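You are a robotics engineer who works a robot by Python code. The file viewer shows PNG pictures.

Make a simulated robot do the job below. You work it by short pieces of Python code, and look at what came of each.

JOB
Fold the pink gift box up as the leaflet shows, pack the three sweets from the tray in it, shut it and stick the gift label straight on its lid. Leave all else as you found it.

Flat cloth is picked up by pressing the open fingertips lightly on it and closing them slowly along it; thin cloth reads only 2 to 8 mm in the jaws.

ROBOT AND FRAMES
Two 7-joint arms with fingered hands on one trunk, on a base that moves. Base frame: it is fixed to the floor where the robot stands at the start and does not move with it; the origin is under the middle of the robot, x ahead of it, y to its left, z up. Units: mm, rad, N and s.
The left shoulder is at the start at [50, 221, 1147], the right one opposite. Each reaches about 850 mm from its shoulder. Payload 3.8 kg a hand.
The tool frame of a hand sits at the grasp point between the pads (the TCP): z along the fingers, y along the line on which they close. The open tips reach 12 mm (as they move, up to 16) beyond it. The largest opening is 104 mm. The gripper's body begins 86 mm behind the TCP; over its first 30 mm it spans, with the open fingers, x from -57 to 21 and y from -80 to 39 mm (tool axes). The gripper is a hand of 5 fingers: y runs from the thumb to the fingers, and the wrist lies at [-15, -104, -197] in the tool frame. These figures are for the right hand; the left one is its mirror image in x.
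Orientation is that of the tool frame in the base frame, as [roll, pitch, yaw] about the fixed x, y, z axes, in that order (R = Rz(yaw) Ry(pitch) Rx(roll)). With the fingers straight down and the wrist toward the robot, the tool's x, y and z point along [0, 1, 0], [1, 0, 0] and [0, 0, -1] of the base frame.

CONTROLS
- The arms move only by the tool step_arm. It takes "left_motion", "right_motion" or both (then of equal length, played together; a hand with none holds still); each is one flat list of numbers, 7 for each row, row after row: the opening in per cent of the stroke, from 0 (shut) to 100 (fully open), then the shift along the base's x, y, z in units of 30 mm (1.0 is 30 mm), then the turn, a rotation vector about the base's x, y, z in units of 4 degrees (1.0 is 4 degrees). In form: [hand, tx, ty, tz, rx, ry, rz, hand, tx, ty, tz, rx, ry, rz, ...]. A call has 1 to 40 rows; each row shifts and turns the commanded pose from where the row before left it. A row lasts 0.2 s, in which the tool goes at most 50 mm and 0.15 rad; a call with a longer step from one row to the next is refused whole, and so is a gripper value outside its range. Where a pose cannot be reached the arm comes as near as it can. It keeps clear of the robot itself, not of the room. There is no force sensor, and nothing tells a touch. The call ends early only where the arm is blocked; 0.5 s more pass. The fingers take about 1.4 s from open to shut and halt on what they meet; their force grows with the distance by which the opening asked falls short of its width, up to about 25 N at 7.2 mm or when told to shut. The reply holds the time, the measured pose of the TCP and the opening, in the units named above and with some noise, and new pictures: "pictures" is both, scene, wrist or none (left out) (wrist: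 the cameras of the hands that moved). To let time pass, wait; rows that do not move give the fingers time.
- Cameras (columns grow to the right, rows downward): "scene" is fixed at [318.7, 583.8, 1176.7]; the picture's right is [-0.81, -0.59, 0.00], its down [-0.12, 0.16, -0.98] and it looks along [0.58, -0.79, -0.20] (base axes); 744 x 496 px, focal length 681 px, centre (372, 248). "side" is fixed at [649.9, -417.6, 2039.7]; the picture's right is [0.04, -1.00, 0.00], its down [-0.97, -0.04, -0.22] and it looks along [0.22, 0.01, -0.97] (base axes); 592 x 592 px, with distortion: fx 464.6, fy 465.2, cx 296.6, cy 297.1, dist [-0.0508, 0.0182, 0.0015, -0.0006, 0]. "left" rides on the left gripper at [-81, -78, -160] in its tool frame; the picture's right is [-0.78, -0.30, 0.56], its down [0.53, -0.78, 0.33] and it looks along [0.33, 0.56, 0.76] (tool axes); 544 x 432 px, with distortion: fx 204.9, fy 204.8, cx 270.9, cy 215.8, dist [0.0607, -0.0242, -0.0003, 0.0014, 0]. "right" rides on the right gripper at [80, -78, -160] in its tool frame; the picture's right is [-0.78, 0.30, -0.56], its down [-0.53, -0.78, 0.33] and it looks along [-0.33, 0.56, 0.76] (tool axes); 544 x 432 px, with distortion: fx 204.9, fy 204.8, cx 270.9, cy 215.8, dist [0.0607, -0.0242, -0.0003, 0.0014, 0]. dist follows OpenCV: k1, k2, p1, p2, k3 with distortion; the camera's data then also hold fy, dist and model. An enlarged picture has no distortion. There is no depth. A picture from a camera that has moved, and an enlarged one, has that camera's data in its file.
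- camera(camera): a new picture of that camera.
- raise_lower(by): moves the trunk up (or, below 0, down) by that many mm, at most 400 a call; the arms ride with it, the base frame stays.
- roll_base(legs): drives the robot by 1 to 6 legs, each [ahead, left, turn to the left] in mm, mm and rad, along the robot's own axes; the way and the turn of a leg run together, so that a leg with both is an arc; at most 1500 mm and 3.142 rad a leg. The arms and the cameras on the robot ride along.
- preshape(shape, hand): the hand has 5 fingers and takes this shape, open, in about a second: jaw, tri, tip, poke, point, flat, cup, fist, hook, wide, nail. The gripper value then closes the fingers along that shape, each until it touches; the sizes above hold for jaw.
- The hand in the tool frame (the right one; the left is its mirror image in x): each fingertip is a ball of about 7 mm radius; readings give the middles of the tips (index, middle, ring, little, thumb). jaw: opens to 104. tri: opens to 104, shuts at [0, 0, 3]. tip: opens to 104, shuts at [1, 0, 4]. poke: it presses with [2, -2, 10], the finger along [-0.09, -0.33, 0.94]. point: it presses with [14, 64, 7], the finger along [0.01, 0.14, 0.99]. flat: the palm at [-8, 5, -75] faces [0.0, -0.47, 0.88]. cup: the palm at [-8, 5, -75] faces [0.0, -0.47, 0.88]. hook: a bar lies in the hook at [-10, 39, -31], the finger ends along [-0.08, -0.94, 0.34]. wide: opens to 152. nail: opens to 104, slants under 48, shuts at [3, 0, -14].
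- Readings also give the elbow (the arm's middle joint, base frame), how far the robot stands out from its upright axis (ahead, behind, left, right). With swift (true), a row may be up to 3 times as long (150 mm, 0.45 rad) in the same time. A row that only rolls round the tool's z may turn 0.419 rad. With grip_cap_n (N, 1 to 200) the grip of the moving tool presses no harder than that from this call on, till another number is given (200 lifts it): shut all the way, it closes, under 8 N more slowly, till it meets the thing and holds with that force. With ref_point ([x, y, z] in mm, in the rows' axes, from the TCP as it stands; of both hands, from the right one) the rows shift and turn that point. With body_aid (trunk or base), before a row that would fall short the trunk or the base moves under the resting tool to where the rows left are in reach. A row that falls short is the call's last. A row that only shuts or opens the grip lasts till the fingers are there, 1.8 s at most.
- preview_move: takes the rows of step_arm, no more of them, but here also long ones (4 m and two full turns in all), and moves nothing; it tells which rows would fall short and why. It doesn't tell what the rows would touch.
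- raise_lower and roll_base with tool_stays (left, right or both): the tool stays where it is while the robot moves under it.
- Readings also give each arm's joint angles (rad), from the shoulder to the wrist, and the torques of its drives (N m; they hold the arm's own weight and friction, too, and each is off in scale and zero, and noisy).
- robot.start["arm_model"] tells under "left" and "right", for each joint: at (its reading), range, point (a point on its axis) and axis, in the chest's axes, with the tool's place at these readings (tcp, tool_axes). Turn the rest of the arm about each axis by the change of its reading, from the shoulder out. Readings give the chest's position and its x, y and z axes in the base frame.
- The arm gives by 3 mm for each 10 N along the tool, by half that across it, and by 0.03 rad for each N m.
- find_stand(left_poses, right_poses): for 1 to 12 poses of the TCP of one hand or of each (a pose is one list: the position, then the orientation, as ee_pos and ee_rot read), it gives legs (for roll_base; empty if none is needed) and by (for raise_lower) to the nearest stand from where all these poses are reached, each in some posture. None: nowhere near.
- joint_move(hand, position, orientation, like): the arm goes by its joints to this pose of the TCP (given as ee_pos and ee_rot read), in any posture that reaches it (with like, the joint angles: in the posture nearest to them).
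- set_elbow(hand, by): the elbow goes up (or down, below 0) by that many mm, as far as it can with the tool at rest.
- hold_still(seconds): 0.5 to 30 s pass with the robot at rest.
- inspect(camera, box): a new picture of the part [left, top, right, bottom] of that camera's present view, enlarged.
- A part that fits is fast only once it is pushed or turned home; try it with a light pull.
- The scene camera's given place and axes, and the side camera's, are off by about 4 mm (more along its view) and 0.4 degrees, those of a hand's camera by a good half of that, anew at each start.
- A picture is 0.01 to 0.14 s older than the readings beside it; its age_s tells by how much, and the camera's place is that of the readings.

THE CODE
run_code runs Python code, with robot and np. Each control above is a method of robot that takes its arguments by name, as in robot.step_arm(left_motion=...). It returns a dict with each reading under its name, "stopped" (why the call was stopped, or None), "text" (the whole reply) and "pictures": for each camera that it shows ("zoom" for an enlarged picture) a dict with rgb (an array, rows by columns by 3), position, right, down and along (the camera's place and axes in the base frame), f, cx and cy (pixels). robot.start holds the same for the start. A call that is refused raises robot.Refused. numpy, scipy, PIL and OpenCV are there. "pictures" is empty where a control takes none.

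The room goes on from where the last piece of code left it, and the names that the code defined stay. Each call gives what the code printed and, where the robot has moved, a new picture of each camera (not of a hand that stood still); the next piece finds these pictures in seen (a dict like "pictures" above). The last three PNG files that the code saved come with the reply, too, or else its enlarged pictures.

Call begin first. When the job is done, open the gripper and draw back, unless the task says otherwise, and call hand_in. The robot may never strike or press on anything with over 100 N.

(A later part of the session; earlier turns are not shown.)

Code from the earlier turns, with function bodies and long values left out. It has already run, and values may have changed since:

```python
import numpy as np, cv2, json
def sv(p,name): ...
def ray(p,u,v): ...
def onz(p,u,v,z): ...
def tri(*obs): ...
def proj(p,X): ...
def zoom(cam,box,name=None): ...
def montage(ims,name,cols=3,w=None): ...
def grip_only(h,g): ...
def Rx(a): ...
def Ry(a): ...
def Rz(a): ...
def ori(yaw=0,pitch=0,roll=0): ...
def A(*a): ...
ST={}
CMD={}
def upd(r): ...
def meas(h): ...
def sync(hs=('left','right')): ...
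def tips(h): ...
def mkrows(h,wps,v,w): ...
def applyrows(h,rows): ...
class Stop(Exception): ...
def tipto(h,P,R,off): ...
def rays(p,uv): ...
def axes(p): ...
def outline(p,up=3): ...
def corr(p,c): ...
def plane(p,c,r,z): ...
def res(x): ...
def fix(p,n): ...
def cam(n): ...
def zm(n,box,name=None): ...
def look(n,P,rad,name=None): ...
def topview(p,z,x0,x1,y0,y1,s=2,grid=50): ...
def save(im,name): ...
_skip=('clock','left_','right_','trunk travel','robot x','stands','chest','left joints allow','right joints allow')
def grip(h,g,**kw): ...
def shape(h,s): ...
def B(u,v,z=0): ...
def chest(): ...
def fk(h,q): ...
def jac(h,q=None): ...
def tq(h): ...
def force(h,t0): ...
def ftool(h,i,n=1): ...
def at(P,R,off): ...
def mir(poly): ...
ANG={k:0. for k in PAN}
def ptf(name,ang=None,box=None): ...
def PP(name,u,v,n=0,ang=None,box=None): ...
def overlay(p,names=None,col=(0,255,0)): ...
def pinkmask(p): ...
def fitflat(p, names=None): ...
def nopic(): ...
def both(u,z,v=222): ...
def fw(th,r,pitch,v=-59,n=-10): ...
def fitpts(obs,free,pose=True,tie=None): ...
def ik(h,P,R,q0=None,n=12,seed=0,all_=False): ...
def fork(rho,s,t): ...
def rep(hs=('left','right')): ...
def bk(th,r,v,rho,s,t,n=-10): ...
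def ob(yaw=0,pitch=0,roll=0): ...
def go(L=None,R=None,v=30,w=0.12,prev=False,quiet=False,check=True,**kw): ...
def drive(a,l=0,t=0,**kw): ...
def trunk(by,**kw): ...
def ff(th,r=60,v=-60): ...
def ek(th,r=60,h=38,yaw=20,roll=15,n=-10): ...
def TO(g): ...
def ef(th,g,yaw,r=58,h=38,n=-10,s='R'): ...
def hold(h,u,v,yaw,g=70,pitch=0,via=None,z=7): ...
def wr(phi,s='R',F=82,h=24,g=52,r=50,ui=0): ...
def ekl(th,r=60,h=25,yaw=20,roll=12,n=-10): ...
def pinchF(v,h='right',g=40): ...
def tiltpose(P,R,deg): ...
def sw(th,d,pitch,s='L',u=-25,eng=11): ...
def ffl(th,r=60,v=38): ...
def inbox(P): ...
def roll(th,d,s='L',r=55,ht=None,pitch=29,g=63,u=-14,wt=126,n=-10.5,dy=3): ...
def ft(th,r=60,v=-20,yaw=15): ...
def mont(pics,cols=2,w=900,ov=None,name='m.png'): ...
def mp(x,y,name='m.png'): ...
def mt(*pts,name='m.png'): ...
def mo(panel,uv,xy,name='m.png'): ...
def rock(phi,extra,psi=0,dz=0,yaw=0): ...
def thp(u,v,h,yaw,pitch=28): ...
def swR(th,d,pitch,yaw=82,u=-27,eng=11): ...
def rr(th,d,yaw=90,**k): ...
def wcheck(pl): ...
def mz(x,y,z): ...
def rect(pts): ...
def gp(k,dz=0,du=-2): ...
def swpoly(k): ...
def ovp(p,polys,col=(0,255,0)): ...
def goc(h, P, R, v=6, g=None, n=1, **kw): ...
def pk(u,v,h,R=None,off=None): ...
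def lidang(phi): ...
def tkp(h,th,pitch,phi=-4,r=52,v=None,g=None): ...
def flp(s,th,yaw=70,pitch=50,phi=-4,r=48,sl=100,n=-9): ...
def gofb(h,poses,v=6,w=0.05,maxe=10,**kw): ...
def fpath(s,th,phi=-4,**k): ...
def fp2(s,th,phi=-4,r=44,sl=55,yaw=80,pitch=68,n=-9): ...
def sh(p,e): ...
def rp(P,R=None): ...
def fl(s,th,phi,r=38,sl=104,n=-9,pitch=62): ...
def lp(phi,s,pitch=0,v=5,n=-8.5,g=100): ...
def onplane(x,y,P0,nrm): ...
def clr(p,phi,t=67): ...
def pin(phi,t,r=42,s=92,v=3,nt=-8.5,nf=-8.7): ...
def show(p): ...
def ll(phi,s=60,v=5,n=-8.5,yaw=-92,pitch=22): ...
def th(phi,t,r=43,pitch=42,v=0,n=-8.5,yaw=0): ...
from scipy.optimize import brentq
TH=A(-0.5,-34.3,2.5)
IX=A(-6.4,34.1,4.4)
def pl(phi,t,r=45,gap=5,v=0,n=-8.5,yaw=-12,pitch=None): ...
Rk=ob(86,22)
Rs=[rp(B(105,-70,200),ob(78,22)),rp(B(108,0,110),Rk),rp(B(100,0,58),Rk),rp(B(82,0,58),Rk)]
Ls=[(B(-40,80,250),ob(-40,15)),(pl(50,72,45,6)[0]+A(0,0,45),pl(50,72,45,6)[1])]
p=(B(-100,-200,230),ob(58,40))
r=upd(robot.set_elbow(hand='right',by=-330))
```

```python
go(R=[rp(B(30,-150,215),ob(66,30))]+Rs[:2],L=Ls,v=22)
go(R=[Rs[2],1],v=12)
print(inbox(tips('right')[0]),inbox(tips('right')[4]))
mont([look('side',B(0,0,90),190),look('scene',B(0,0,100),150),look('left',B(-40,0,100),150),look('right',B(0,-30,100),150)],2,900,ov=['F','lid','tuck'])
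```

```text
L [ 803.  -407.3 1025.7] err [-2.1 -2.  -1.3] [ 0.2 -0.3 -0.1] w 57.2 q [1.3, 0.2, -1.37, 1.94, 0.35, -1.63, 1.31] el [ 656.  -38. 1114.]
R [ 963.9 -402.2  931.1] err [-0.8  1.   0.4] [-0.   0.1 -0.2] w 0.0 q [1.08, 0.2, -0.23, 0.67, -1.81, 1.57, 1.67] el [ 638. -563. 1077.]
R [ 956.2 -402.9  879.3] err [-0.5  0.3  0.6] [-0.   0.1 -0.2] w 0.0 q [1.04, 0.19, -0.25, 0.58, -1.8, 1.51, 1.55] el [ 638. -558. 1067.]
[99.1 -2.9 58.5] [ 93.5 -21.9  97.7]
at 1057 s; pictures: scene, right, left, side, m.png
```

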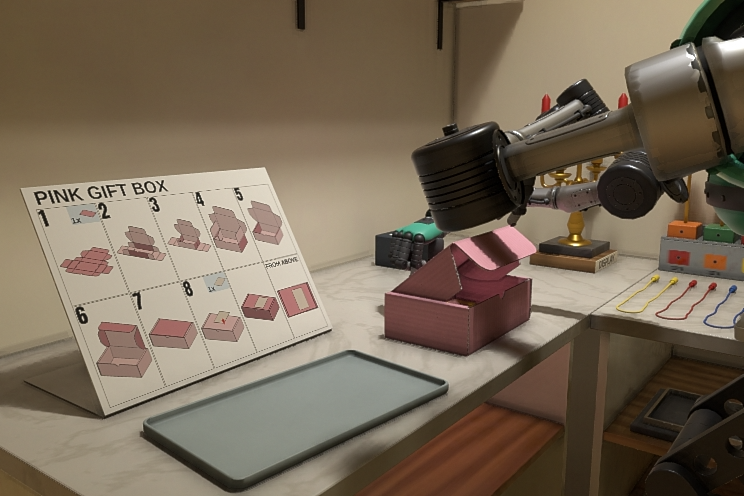

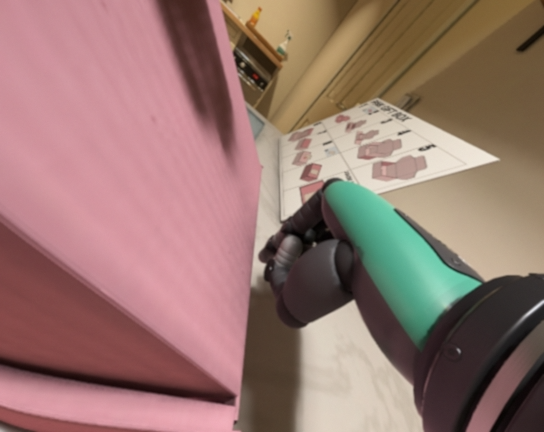

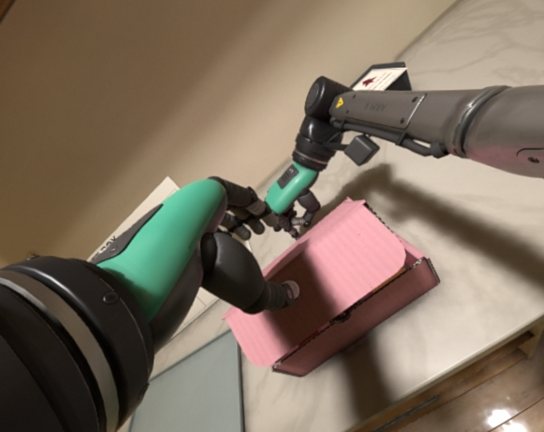

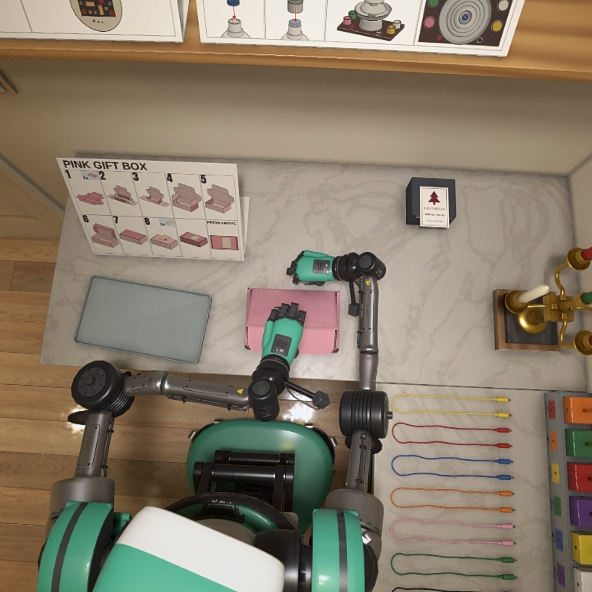

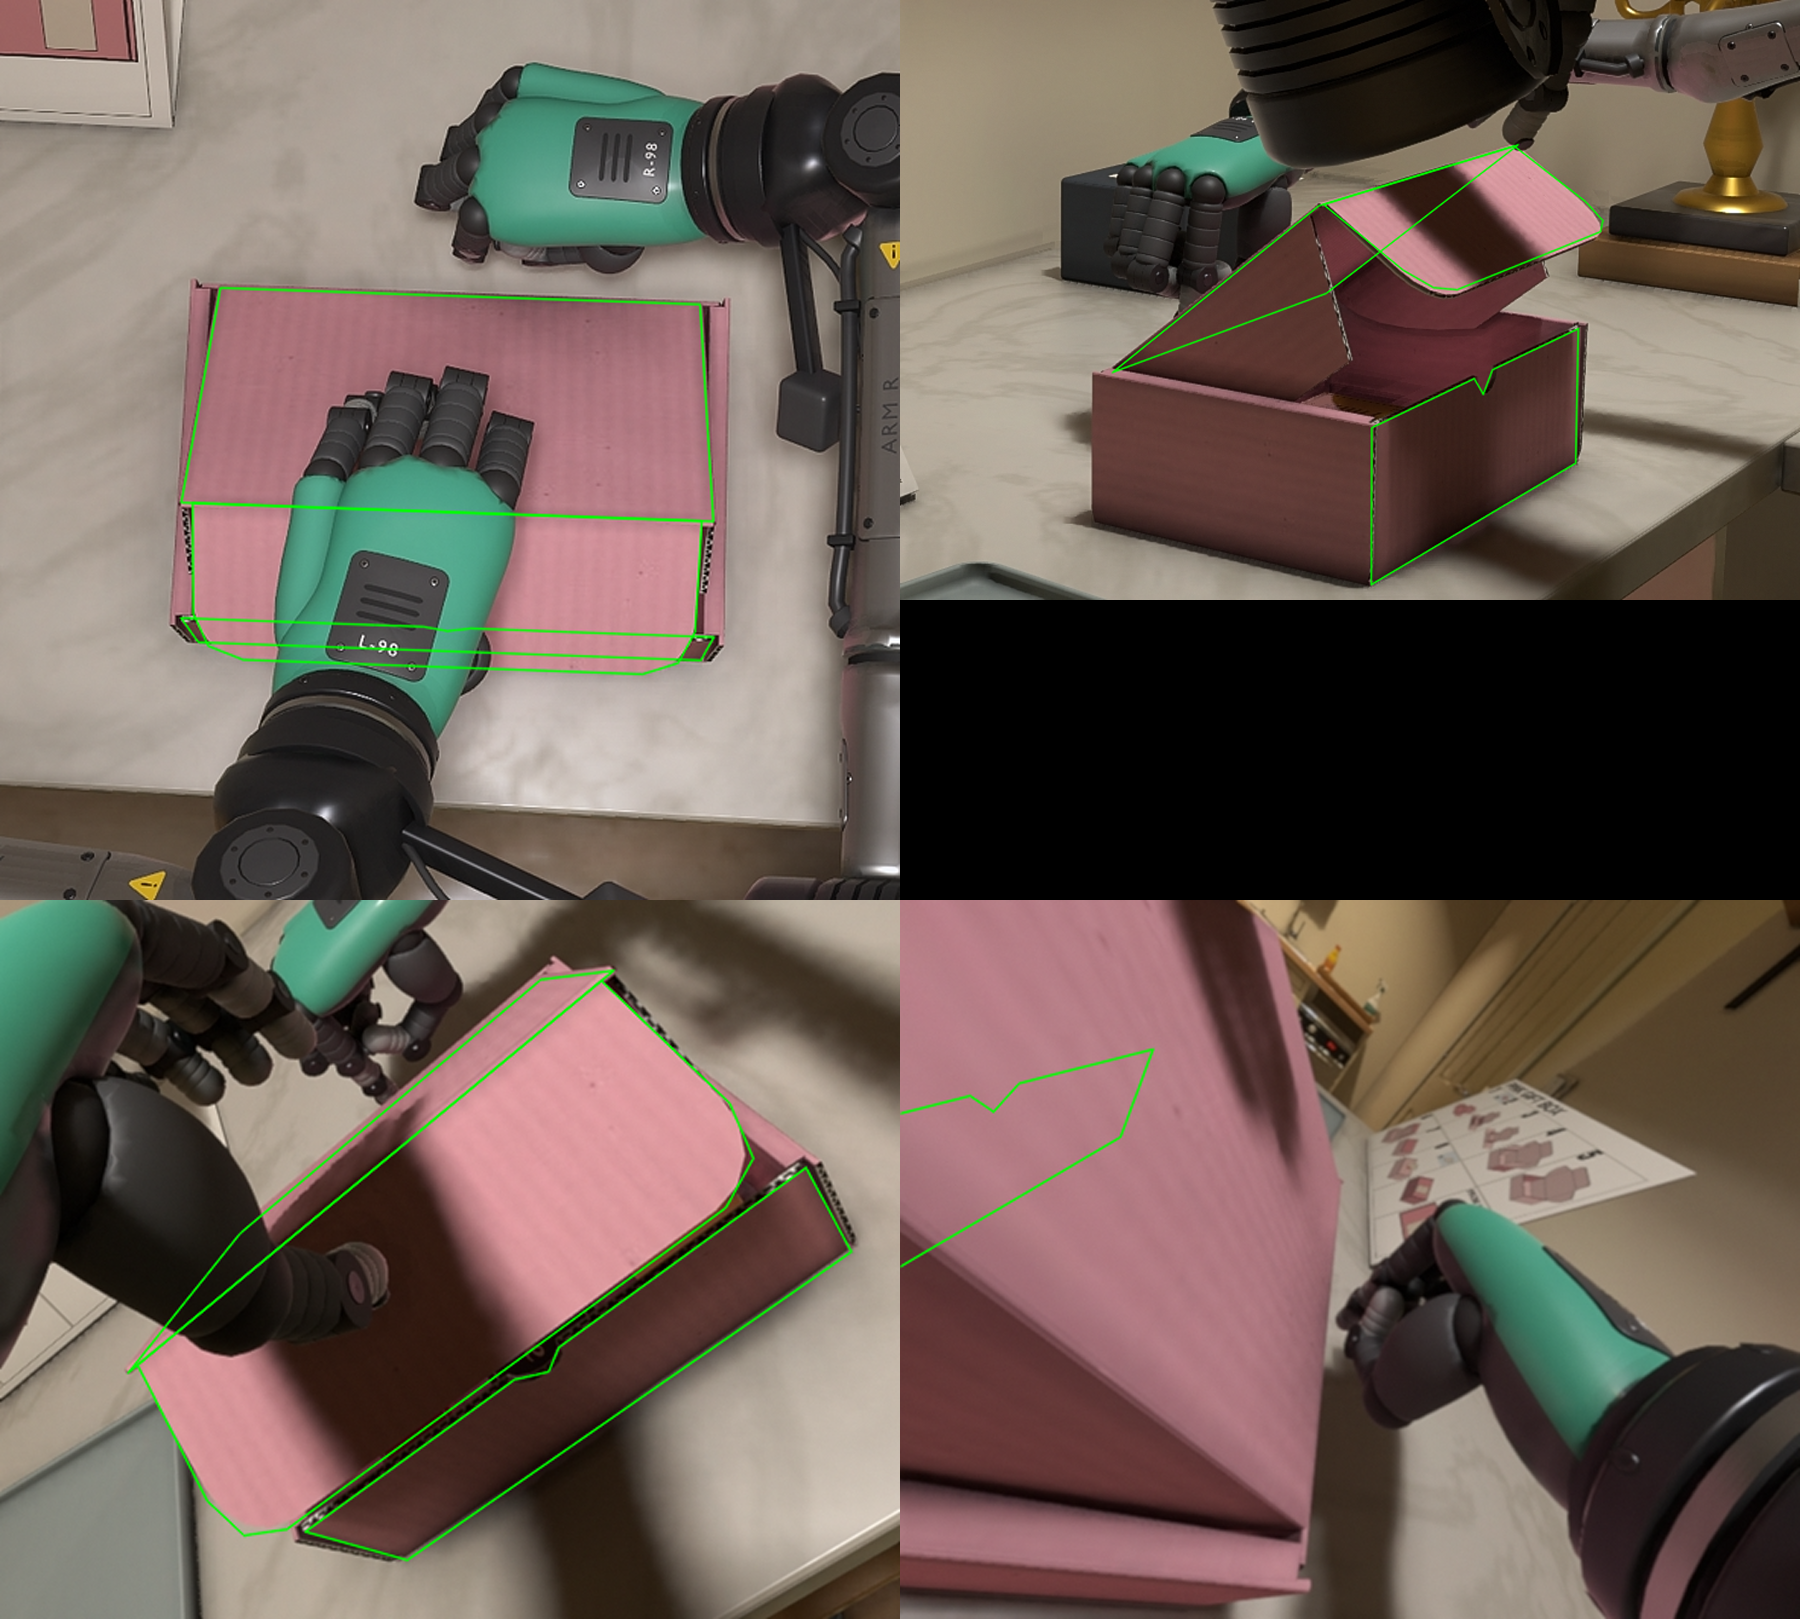

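```python
YL=dict(yaw=-18)
go(R=[rp(B(82.5,2,58),Rk),1],L=[pl(50,72,45,14,n=-17,**YL),1],v=6)
eL=meas('left')[0]-CMD['left'][0]; print(eL, inbox(tips('right')[0]))
go(L=[sh(pl(*a,**YL),eL) for a in [(50,72,45,6),(52,90,45,6),(52,111,45,5),(60,111,45,2),(66,109,45,0)]],prev=True)
go(L=[sh(pl(*a,**YL),eL)+(None,2) for a in [(50,72,45,6),(50.5,79,45,6),(51,86,45,6),(52,93,45,6),(52,100,45,6)]]+[1],v=5)
print(ST['left_fingertips'][4],ST['right_fingertips'][0],inbox(tips('right')[0]))
ANG['tuck']=100; ANG['lid']=lidang(52)
mont([look('side',B(0,0,90),170),look('scene',B(0,0,100),150)],2,900,ov=['F','lid','tuck'])
```

```text
L [ 795.  -407.6  995.2] err [-1.7 -0.1 -0.3] [-0.1 -0.2  0.2] w 57.2 q [1.24, 0.3, -1.54, 2.05, 0.04, -1.48, 1.42] el [ 645.   -8. 1097.]
R [ 939.5 -401.5  877.9] err [ 0.3 -0.3 -0.8] [-0.   0.2 -0.2] w 0.0 q [0.92, 0.2, -0.19, 0.79, -1.84, 1.54, 1.64] el [ 612. -563. 1037.]
[-1.7 -0.1 -0.3] [82.4 -1.4 57.1]
7 rows: every row is in reach
L [ 809.4 -407.   966.5] err [-3.7  0.2 -0.1] [ 0.1  0.4 -0. ] w 57.8 q [1.2, 0.31, -1.58, 1.98, -0.04, -1.39, 1.46] el [ 639.   -6. 1086.]
[0.1, -36.9, 3.4] [2.0, 0.2, 2.6] [82.4 -1.4 57.3]
at 1061 s; pictures: scene, right, left, side, m.png
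```

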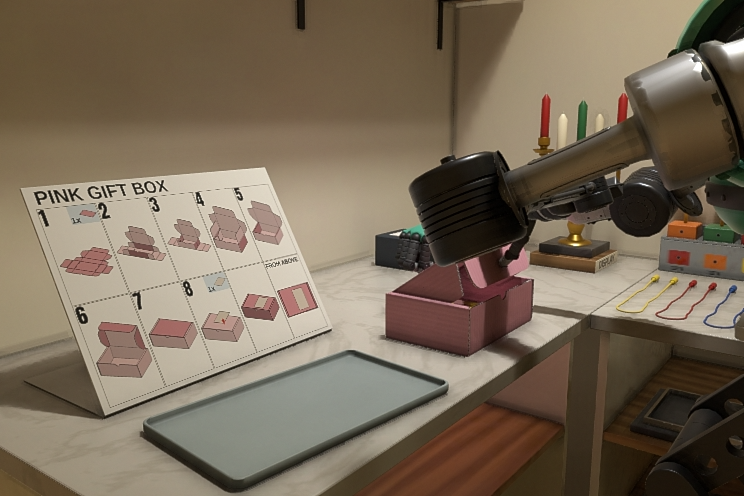

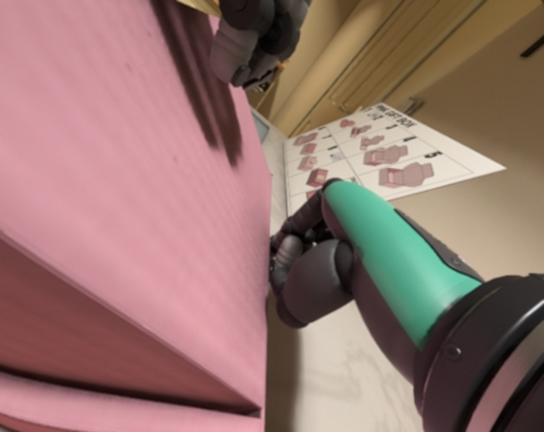

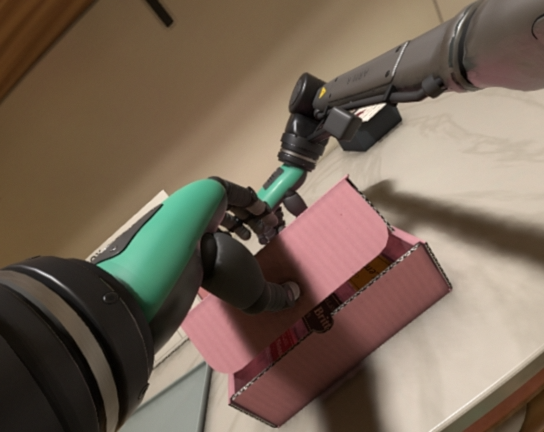

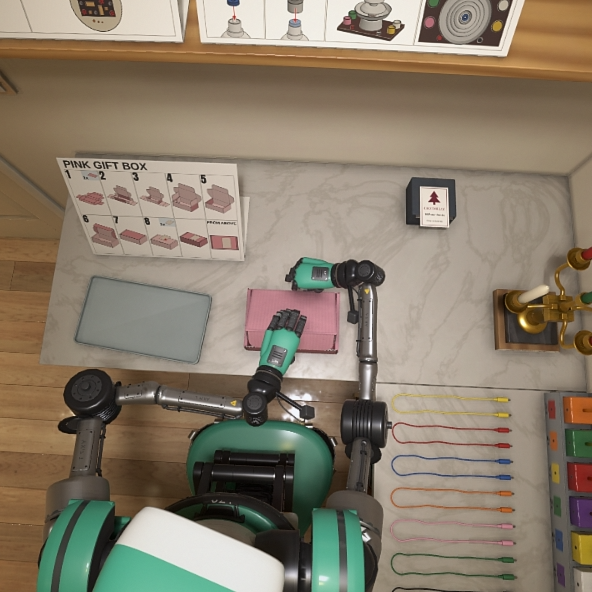

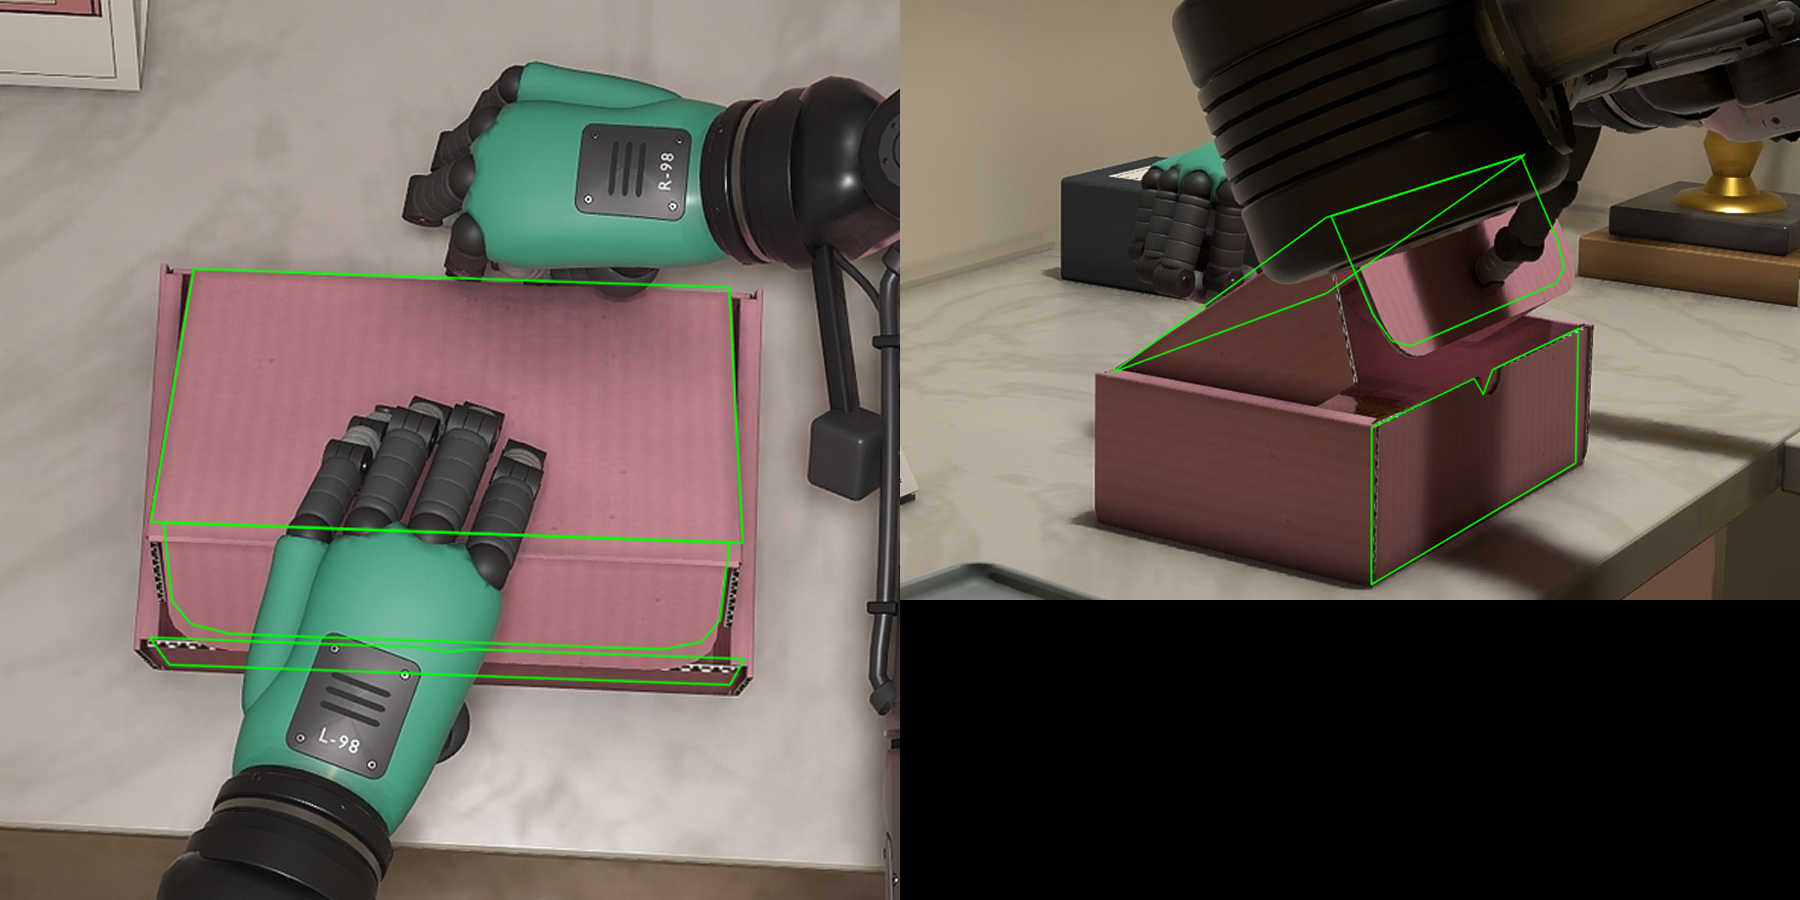

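```python
obs=[mo('lid',(292.5,104.5),(149,538)),mo('lid',(292.5,-104.5),(741,564)),mo('F',(-147,-113),(745,670)),mo('F',(-147,113),(146,643)),mo('base',(-74.5,-116),(739,694)),mo('base',(-74.5,116),(157,668)),mo('oR',(75.5,-188),(760,292)),mo('oL',(75.5,188),(163,265)),
mo('tuck',(359.5,80),(222,650)),mo('tuck',(359.5,-80),(665,669)),
mo('tuck',(359.5,80),(1422,355)),mo('tuck',(359.5,-80),(1571,289)),mo('F',(-147,113),(1377,427)),mo('base',(-74.5,116),(1372,586))]
fitpts(obs,['lid','tuck'])
def state():
    print('phi',round(ANG['lid']+ANG['K']-90,1),'t',round(ANG['tuck'],1),'F in',inbox(PP('F',-147,50,1.5)),'tip out',inbox(PP('tuck',359.5,0,-1.5)))
    Rm,t_=ptf('tuck'); q=Rm.T@(tips('left')[4]-t_)-A(292.5,0,0); print('thumb',q.round(1))
    Rm,t_=ptf('lid'); print('fingers',[(Rm.T@(x-t_)-A(147.5,0,0)).round(1) for x in tips('left')[:3]]); return q
q=state(); ph=ANG['lid']+ANG['K']-90
p=pl(ph,ANG['tuck'],q[0],5,v=q[1],n=q[2],pitch=np.degrees(np.arcsin(CMD['left'][1][2,1])),**YL); eL=p[0]-CMD['left'][0]; print(eL)
t_now=ANG['tuck']
go(L=[sh(pl(55,t,q[0],4,v=q[1],n=q[2],**YL),eL)+(None,2) for t in np.linspace(t_now,112,5)[1:]]+[1],v=5)
print(ST['left_fingertips'][4],ST['right_fingertips'][0],inbox(tips('right')[0]))
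ANG['tuck']=112; ANG['lid']=lidang(55)
mont([look('side',B(0,0,90),170),look('scene',B(0,0,100),150)],2,900,ov=['F','lid','tuck'])
```

```text
box [ 852.1 -398.9] -0.3 {'lid': 51.8, 'tuck': 97.3} res [0.5 0.6 0.8 0.7 1.4 1.4 0.5 1.3 2.  2.1 0.4 0.8 1.1 0.9]
phi 53.6 t 97.3 F in [-70.9  50.   73.9] tip out [-78.4   0.  102.7]
thumb [42.9  0.8 -6.7]
fingers [array([120.7, -24.8, -20.6]), array([117. ,  -7.9, -23.9]), array([116.5,   8.5, -28.8])]
[-5.4  1.2 -2. ]
L [ 820.6 -408.9  953.9] err [-3.2 -0.9 -0.2] [-0.2  0.1 -0.2] w 57.4 q [1.22, 0.3, -1.54, 1.91, 0.12, -1.34, 1.39] el [ 644.   -8. 1090.]
[0.1, -36.9, 3.4] [2.2, 0.8, 3.0] [85.5 -0.  57.2]
at 1063 s; pictures: scene, left, side, m.png
```

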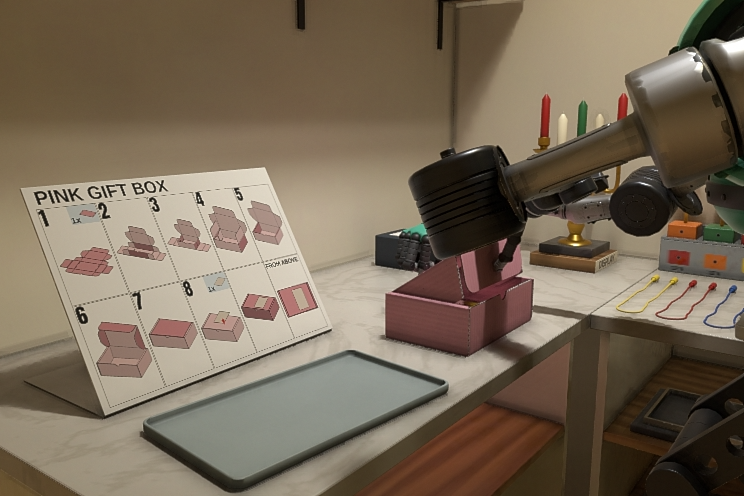

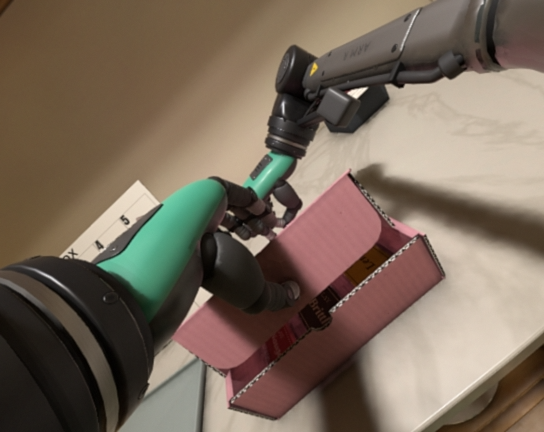

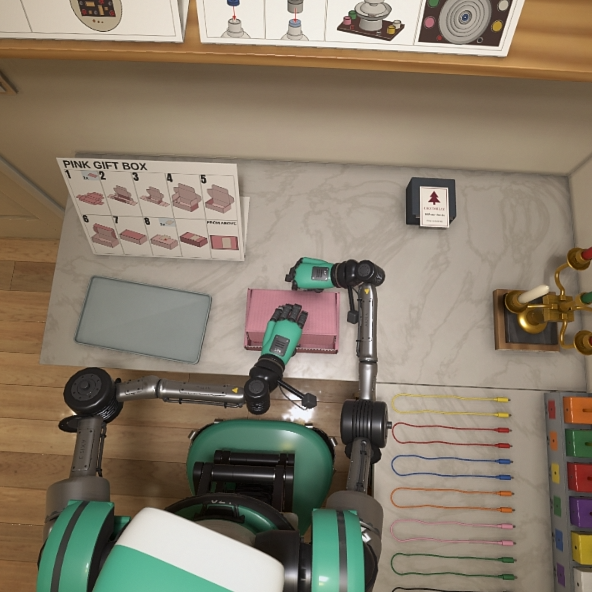

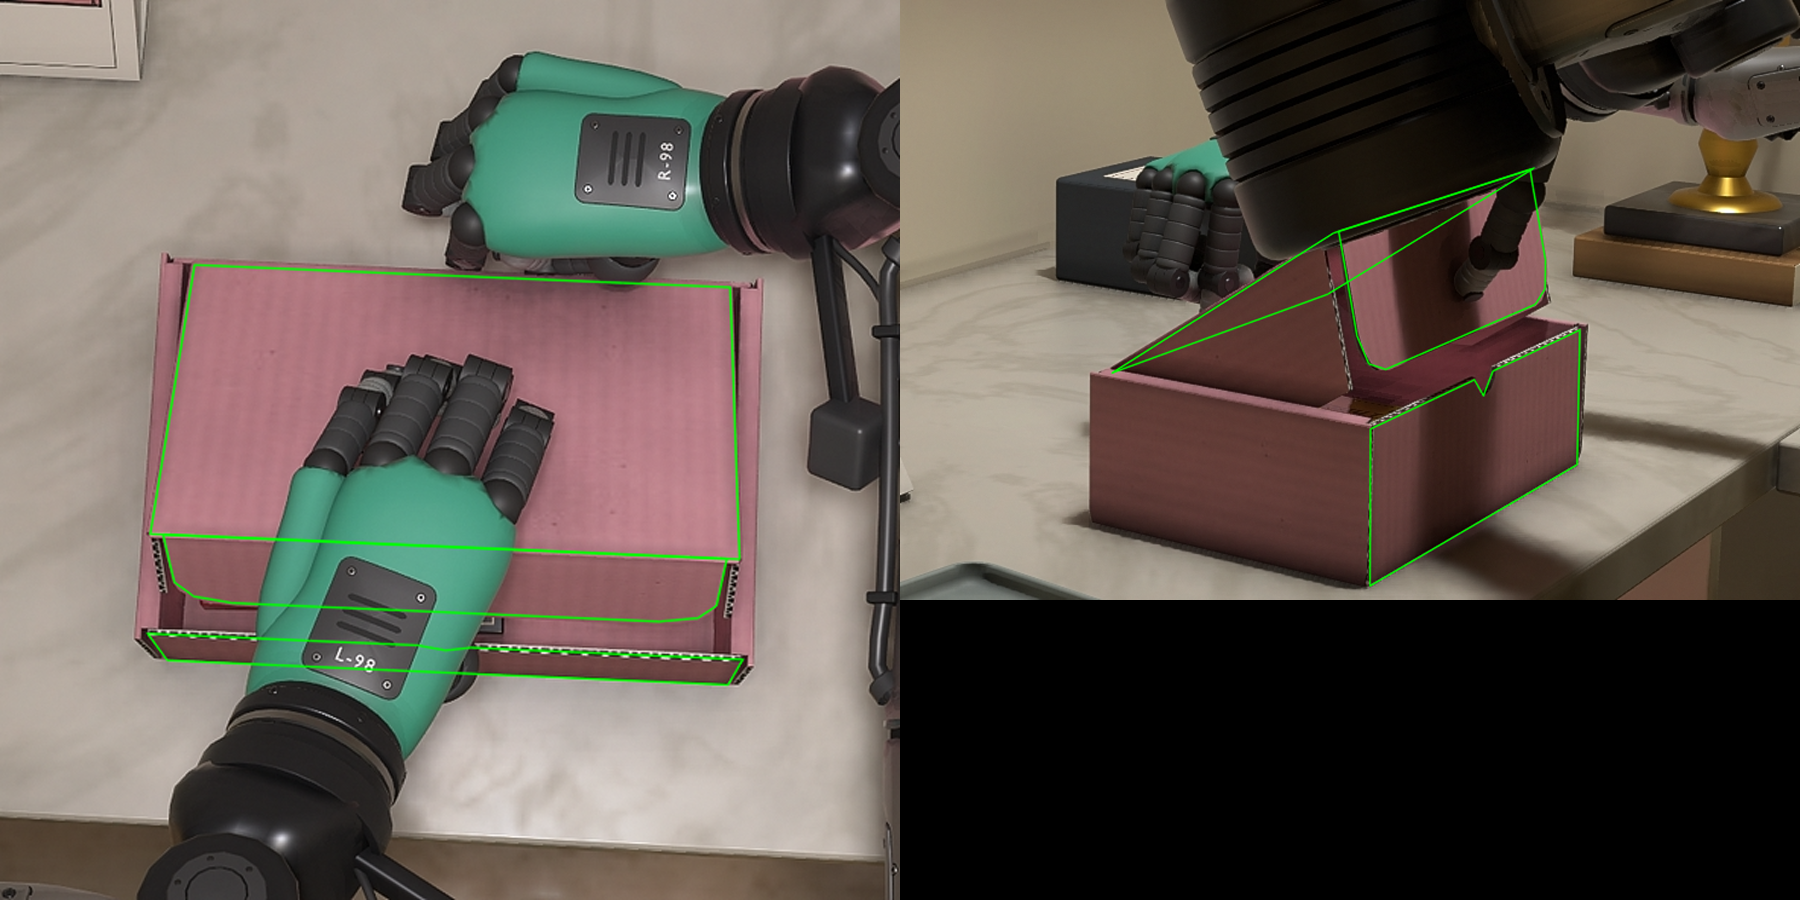

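```python
state()
go(L=[sh(pl(ph_,t,q[0],gp,v=q[1],n=q[2],**YL),eL)+(None,2) for ph_,t,gp in ((58,111.5,3),(61,111,2),(64,110,1),(67,109,0))]+[1],v=5)
ANG['tuck']=109; ANG['lid']=lidang(67); state()
mont([look('side',B(0,0,90),170),look('scene',B(0,0,100),150),look('left',B(-60,0,80),130)],2,900,ov=['F','lid','tuck'])
```

```text
phi 55.0 t 112 F in [-70.9  50.   73.9] tip out [-63.1  -0.   92.7]
thumb [42.8 -0.  -6.2]
fingers [array([100.4, -27.4, -17. ]), array([ 96.4, -10.6, -20.4]), array([ 95.4,   5.6, -25.7])]
L [ 811.3 -408.3  927.5] err [-2.6 -0.9 -0.9] [-0.1  0.1  0.2] w 57.8 q [1.16, 0.31, -1.63, 1.92, -0.09, -1.33, 1.5] el [ 635.   -5. 1072.]
phi 67.0 t 109 F in [-70.9  50.   73.9] tip out [-67.4  -0.   64.4]
thumb [43.  -0.6 -5.6]
fingers [array([ 95.2, -26.3, -12.3]), array([ 90.7,  -9.5, -14.6]), array([ 89. ,   6.9, -19.4])]
at 1065 s; pictures: scene, left, side, m.png
```

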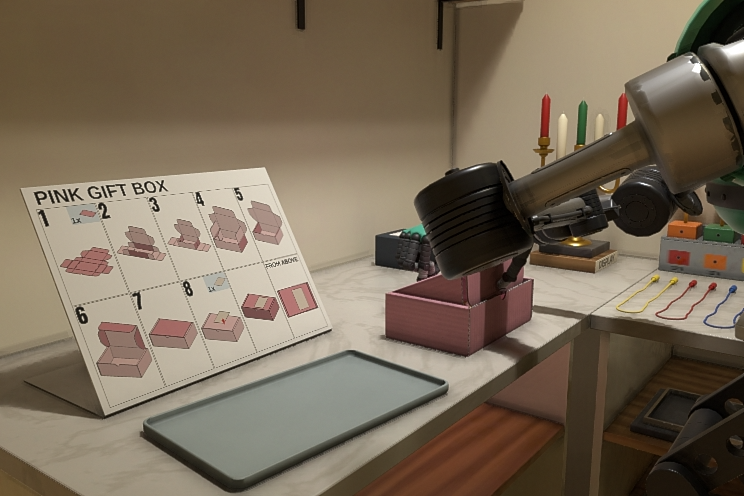

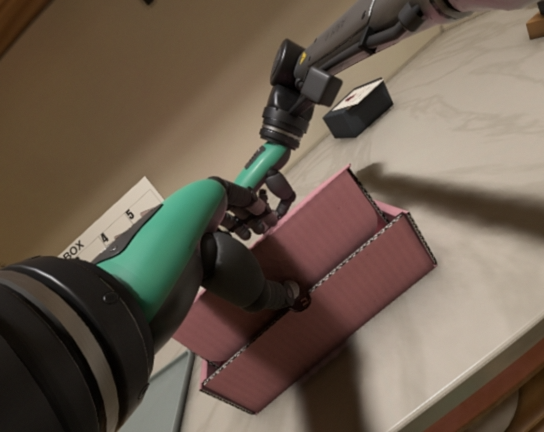

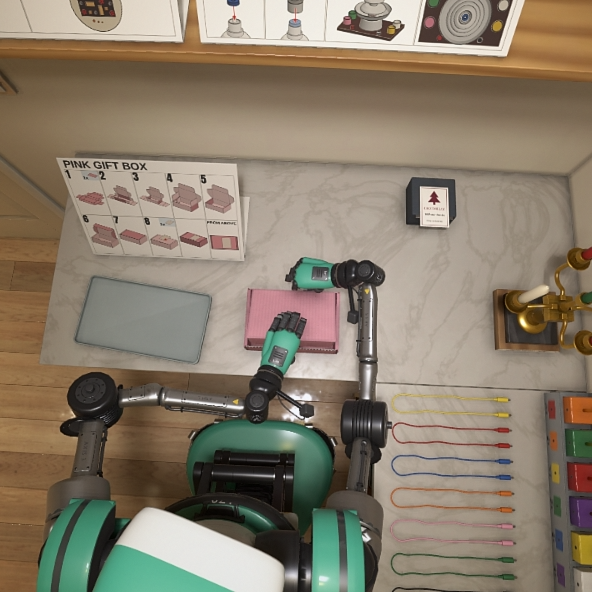

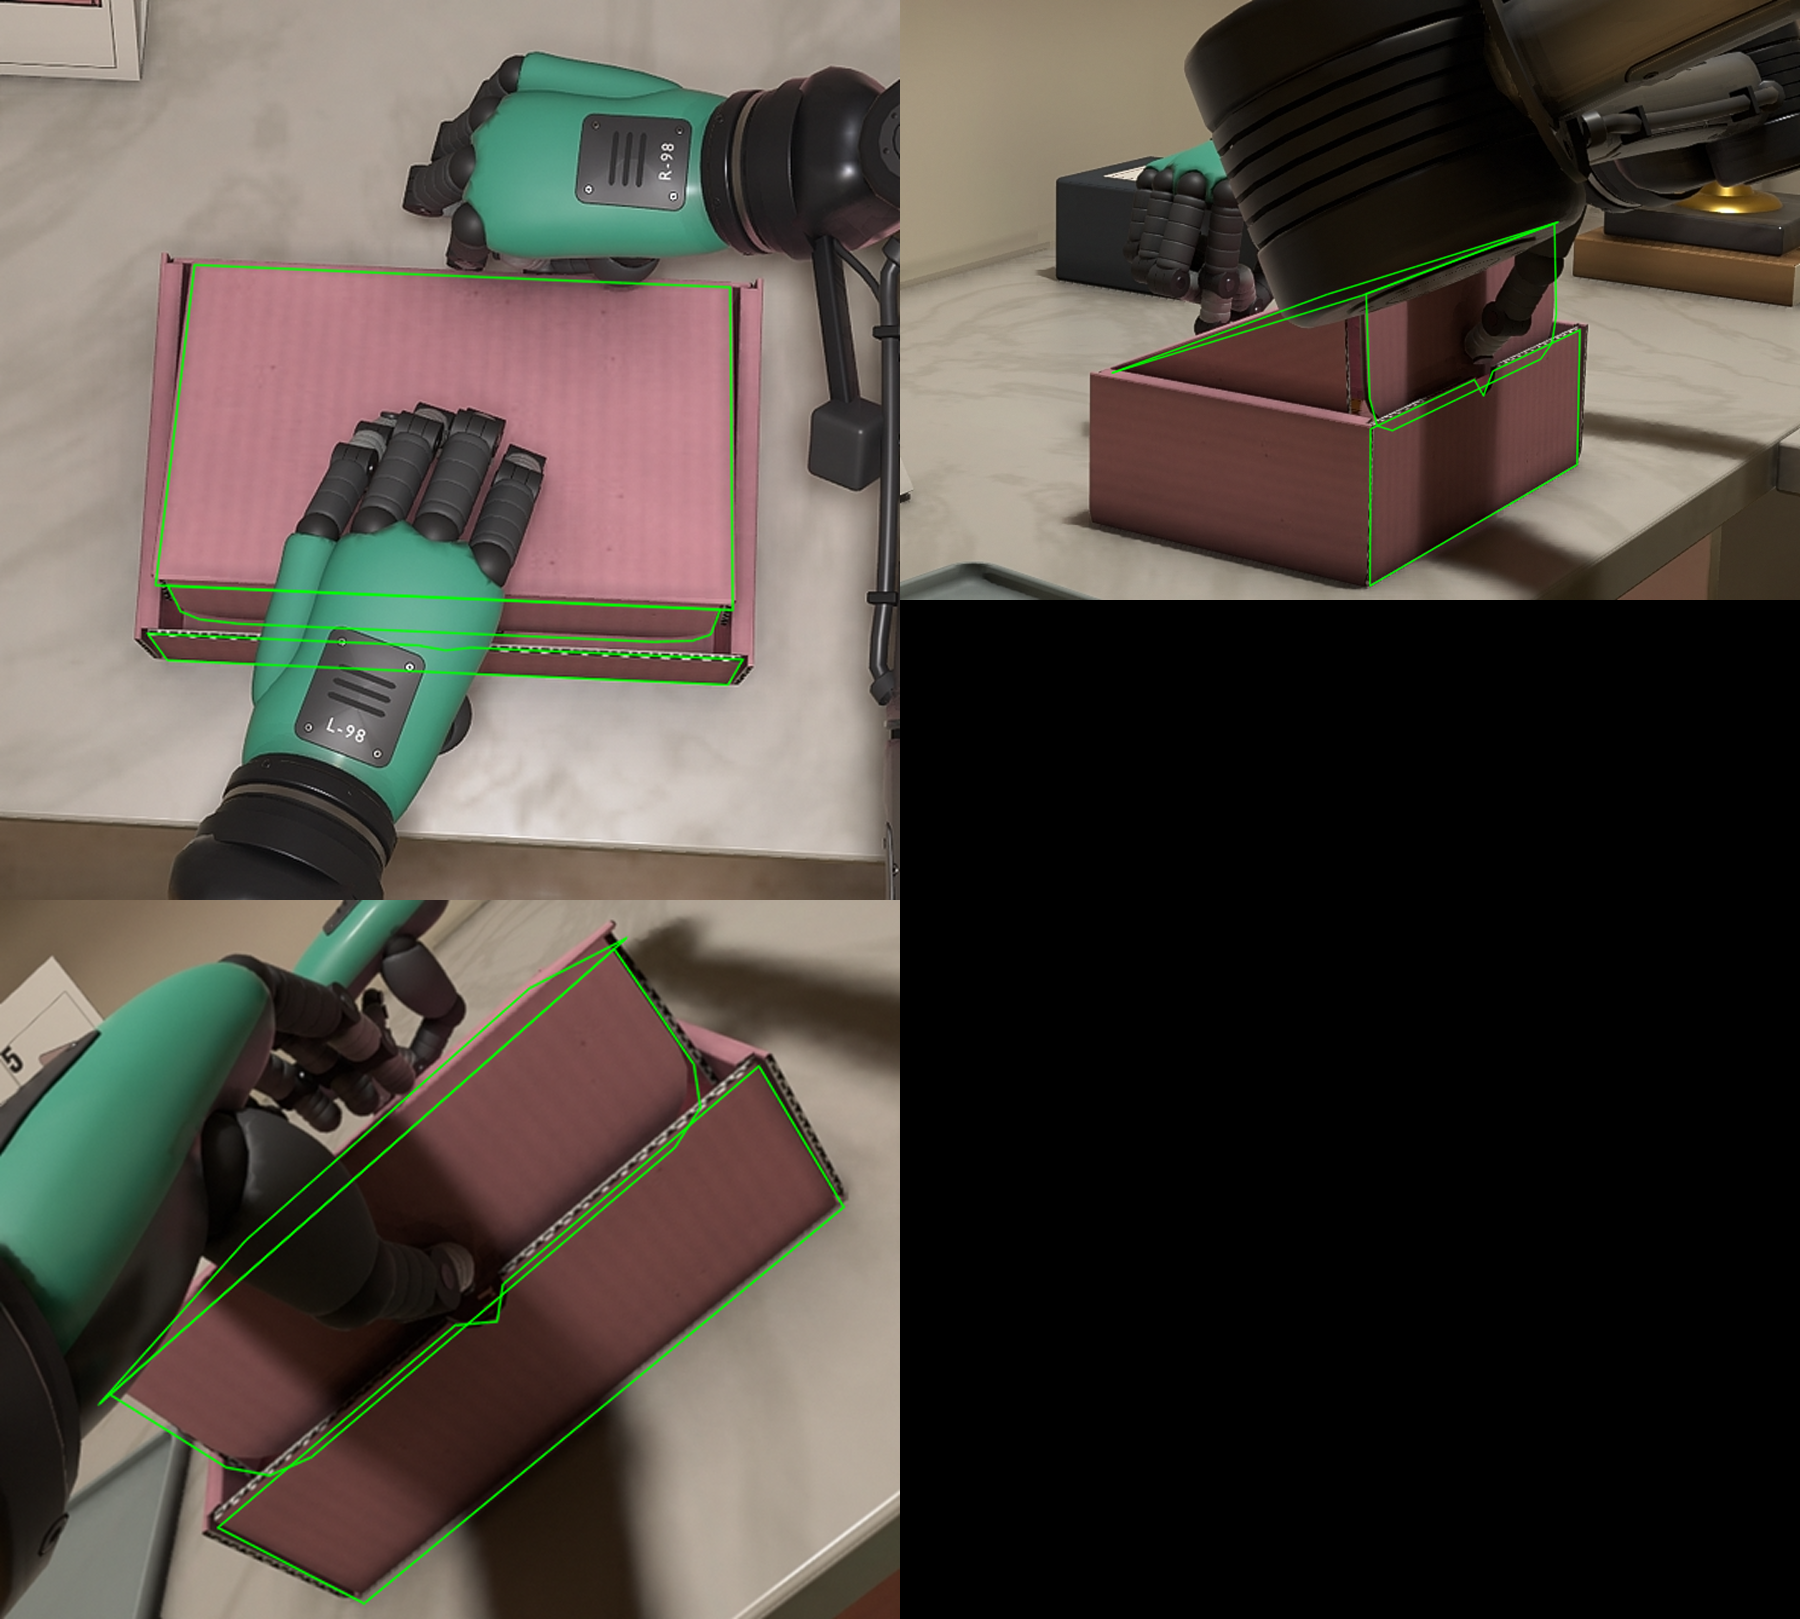

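```python
def pf(phi,s,pitch,v=-26,yaw=-18,n=-8.5):
    R=ob(yaw,pitch); return (at(PP('lid',147.5+s,v,n,{'lid':lidang(phi)}),R,IX),R)
print('pitch',np.degrees(np.arcsin(CMD['left'][1][2,1])))
eL=meas('left')[0]-CMD['left'][0]; print(eL)
tr=[(67,95,28),(69,95,25),(71,95,21),(73,95,16),(75,95,10),(77,95,4)]
for a in tr:
    p=pf(*a); T=p[0]+p[1]@TH
    cr=inbox(PP('lid',292.5,0,0,{'lid':lidang(a[0])})); print(a,'thumb',inbox(T),'crease',cr)
go(L=[sh(pf(*a),eL)+(None,2) for a in tr]+[1],v=6)
ANG['tuck']=103; ANG['lid']=lidang(76); state()
mont([look('side',B(0,0,90),170),look('scene',B(0,0,100),150),look('left',B(-60,0,80),130)],2,900,ov=['F','lid'])
```

```text
pitch 29.476032217133774
[-2.6 -0.9 -0.9]
(67, 95, 28) thumb [-68.4  -1.5  89. ] crease [-61.3   0.  131.1]
(69, 95, 25) thumb [-71.3  -1.   89.3] crease [-63.2  -0.  126.4]
(71, 95, 21) thumb [-74.4  -0.4  90.7] crease [-64.9  -0.  121.7]
(73, 95, 16) thumb [-77.4   0.1  93.3] crease [-66.5  -0.  116.9]
(75, 95, 10) thumb [-79.9   0.5  97.3] crease [-67.9  -0.  112. ]
(77, 95, 4) thumb [-81.7   0.7 101.2] crease [-69.1   0.  107.1]
L [ 804.5 -406.   924.4] err [-1.1  1.1 -1.1] [-0.3 -0.2  0.2] w 56.6 q [1.24, 0.22, -1.46, 1.77, 0.51, -1.39, 1.23] el [ 647.  -29. 1096.]
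phi 76.0 t 103 F in [-70.9  50.   73.9] tip out [-71.2  -0.   42.6]
thumb [  9.7   5.3 -13.6]
fingers [array([ 92.7, -23.3,  -8.3]), array([86.7, -8.1, -9.5]), array([ 82.7,   7.7, -14.7])]
at 1068 s; pictures: scene, left, side, m.png
```

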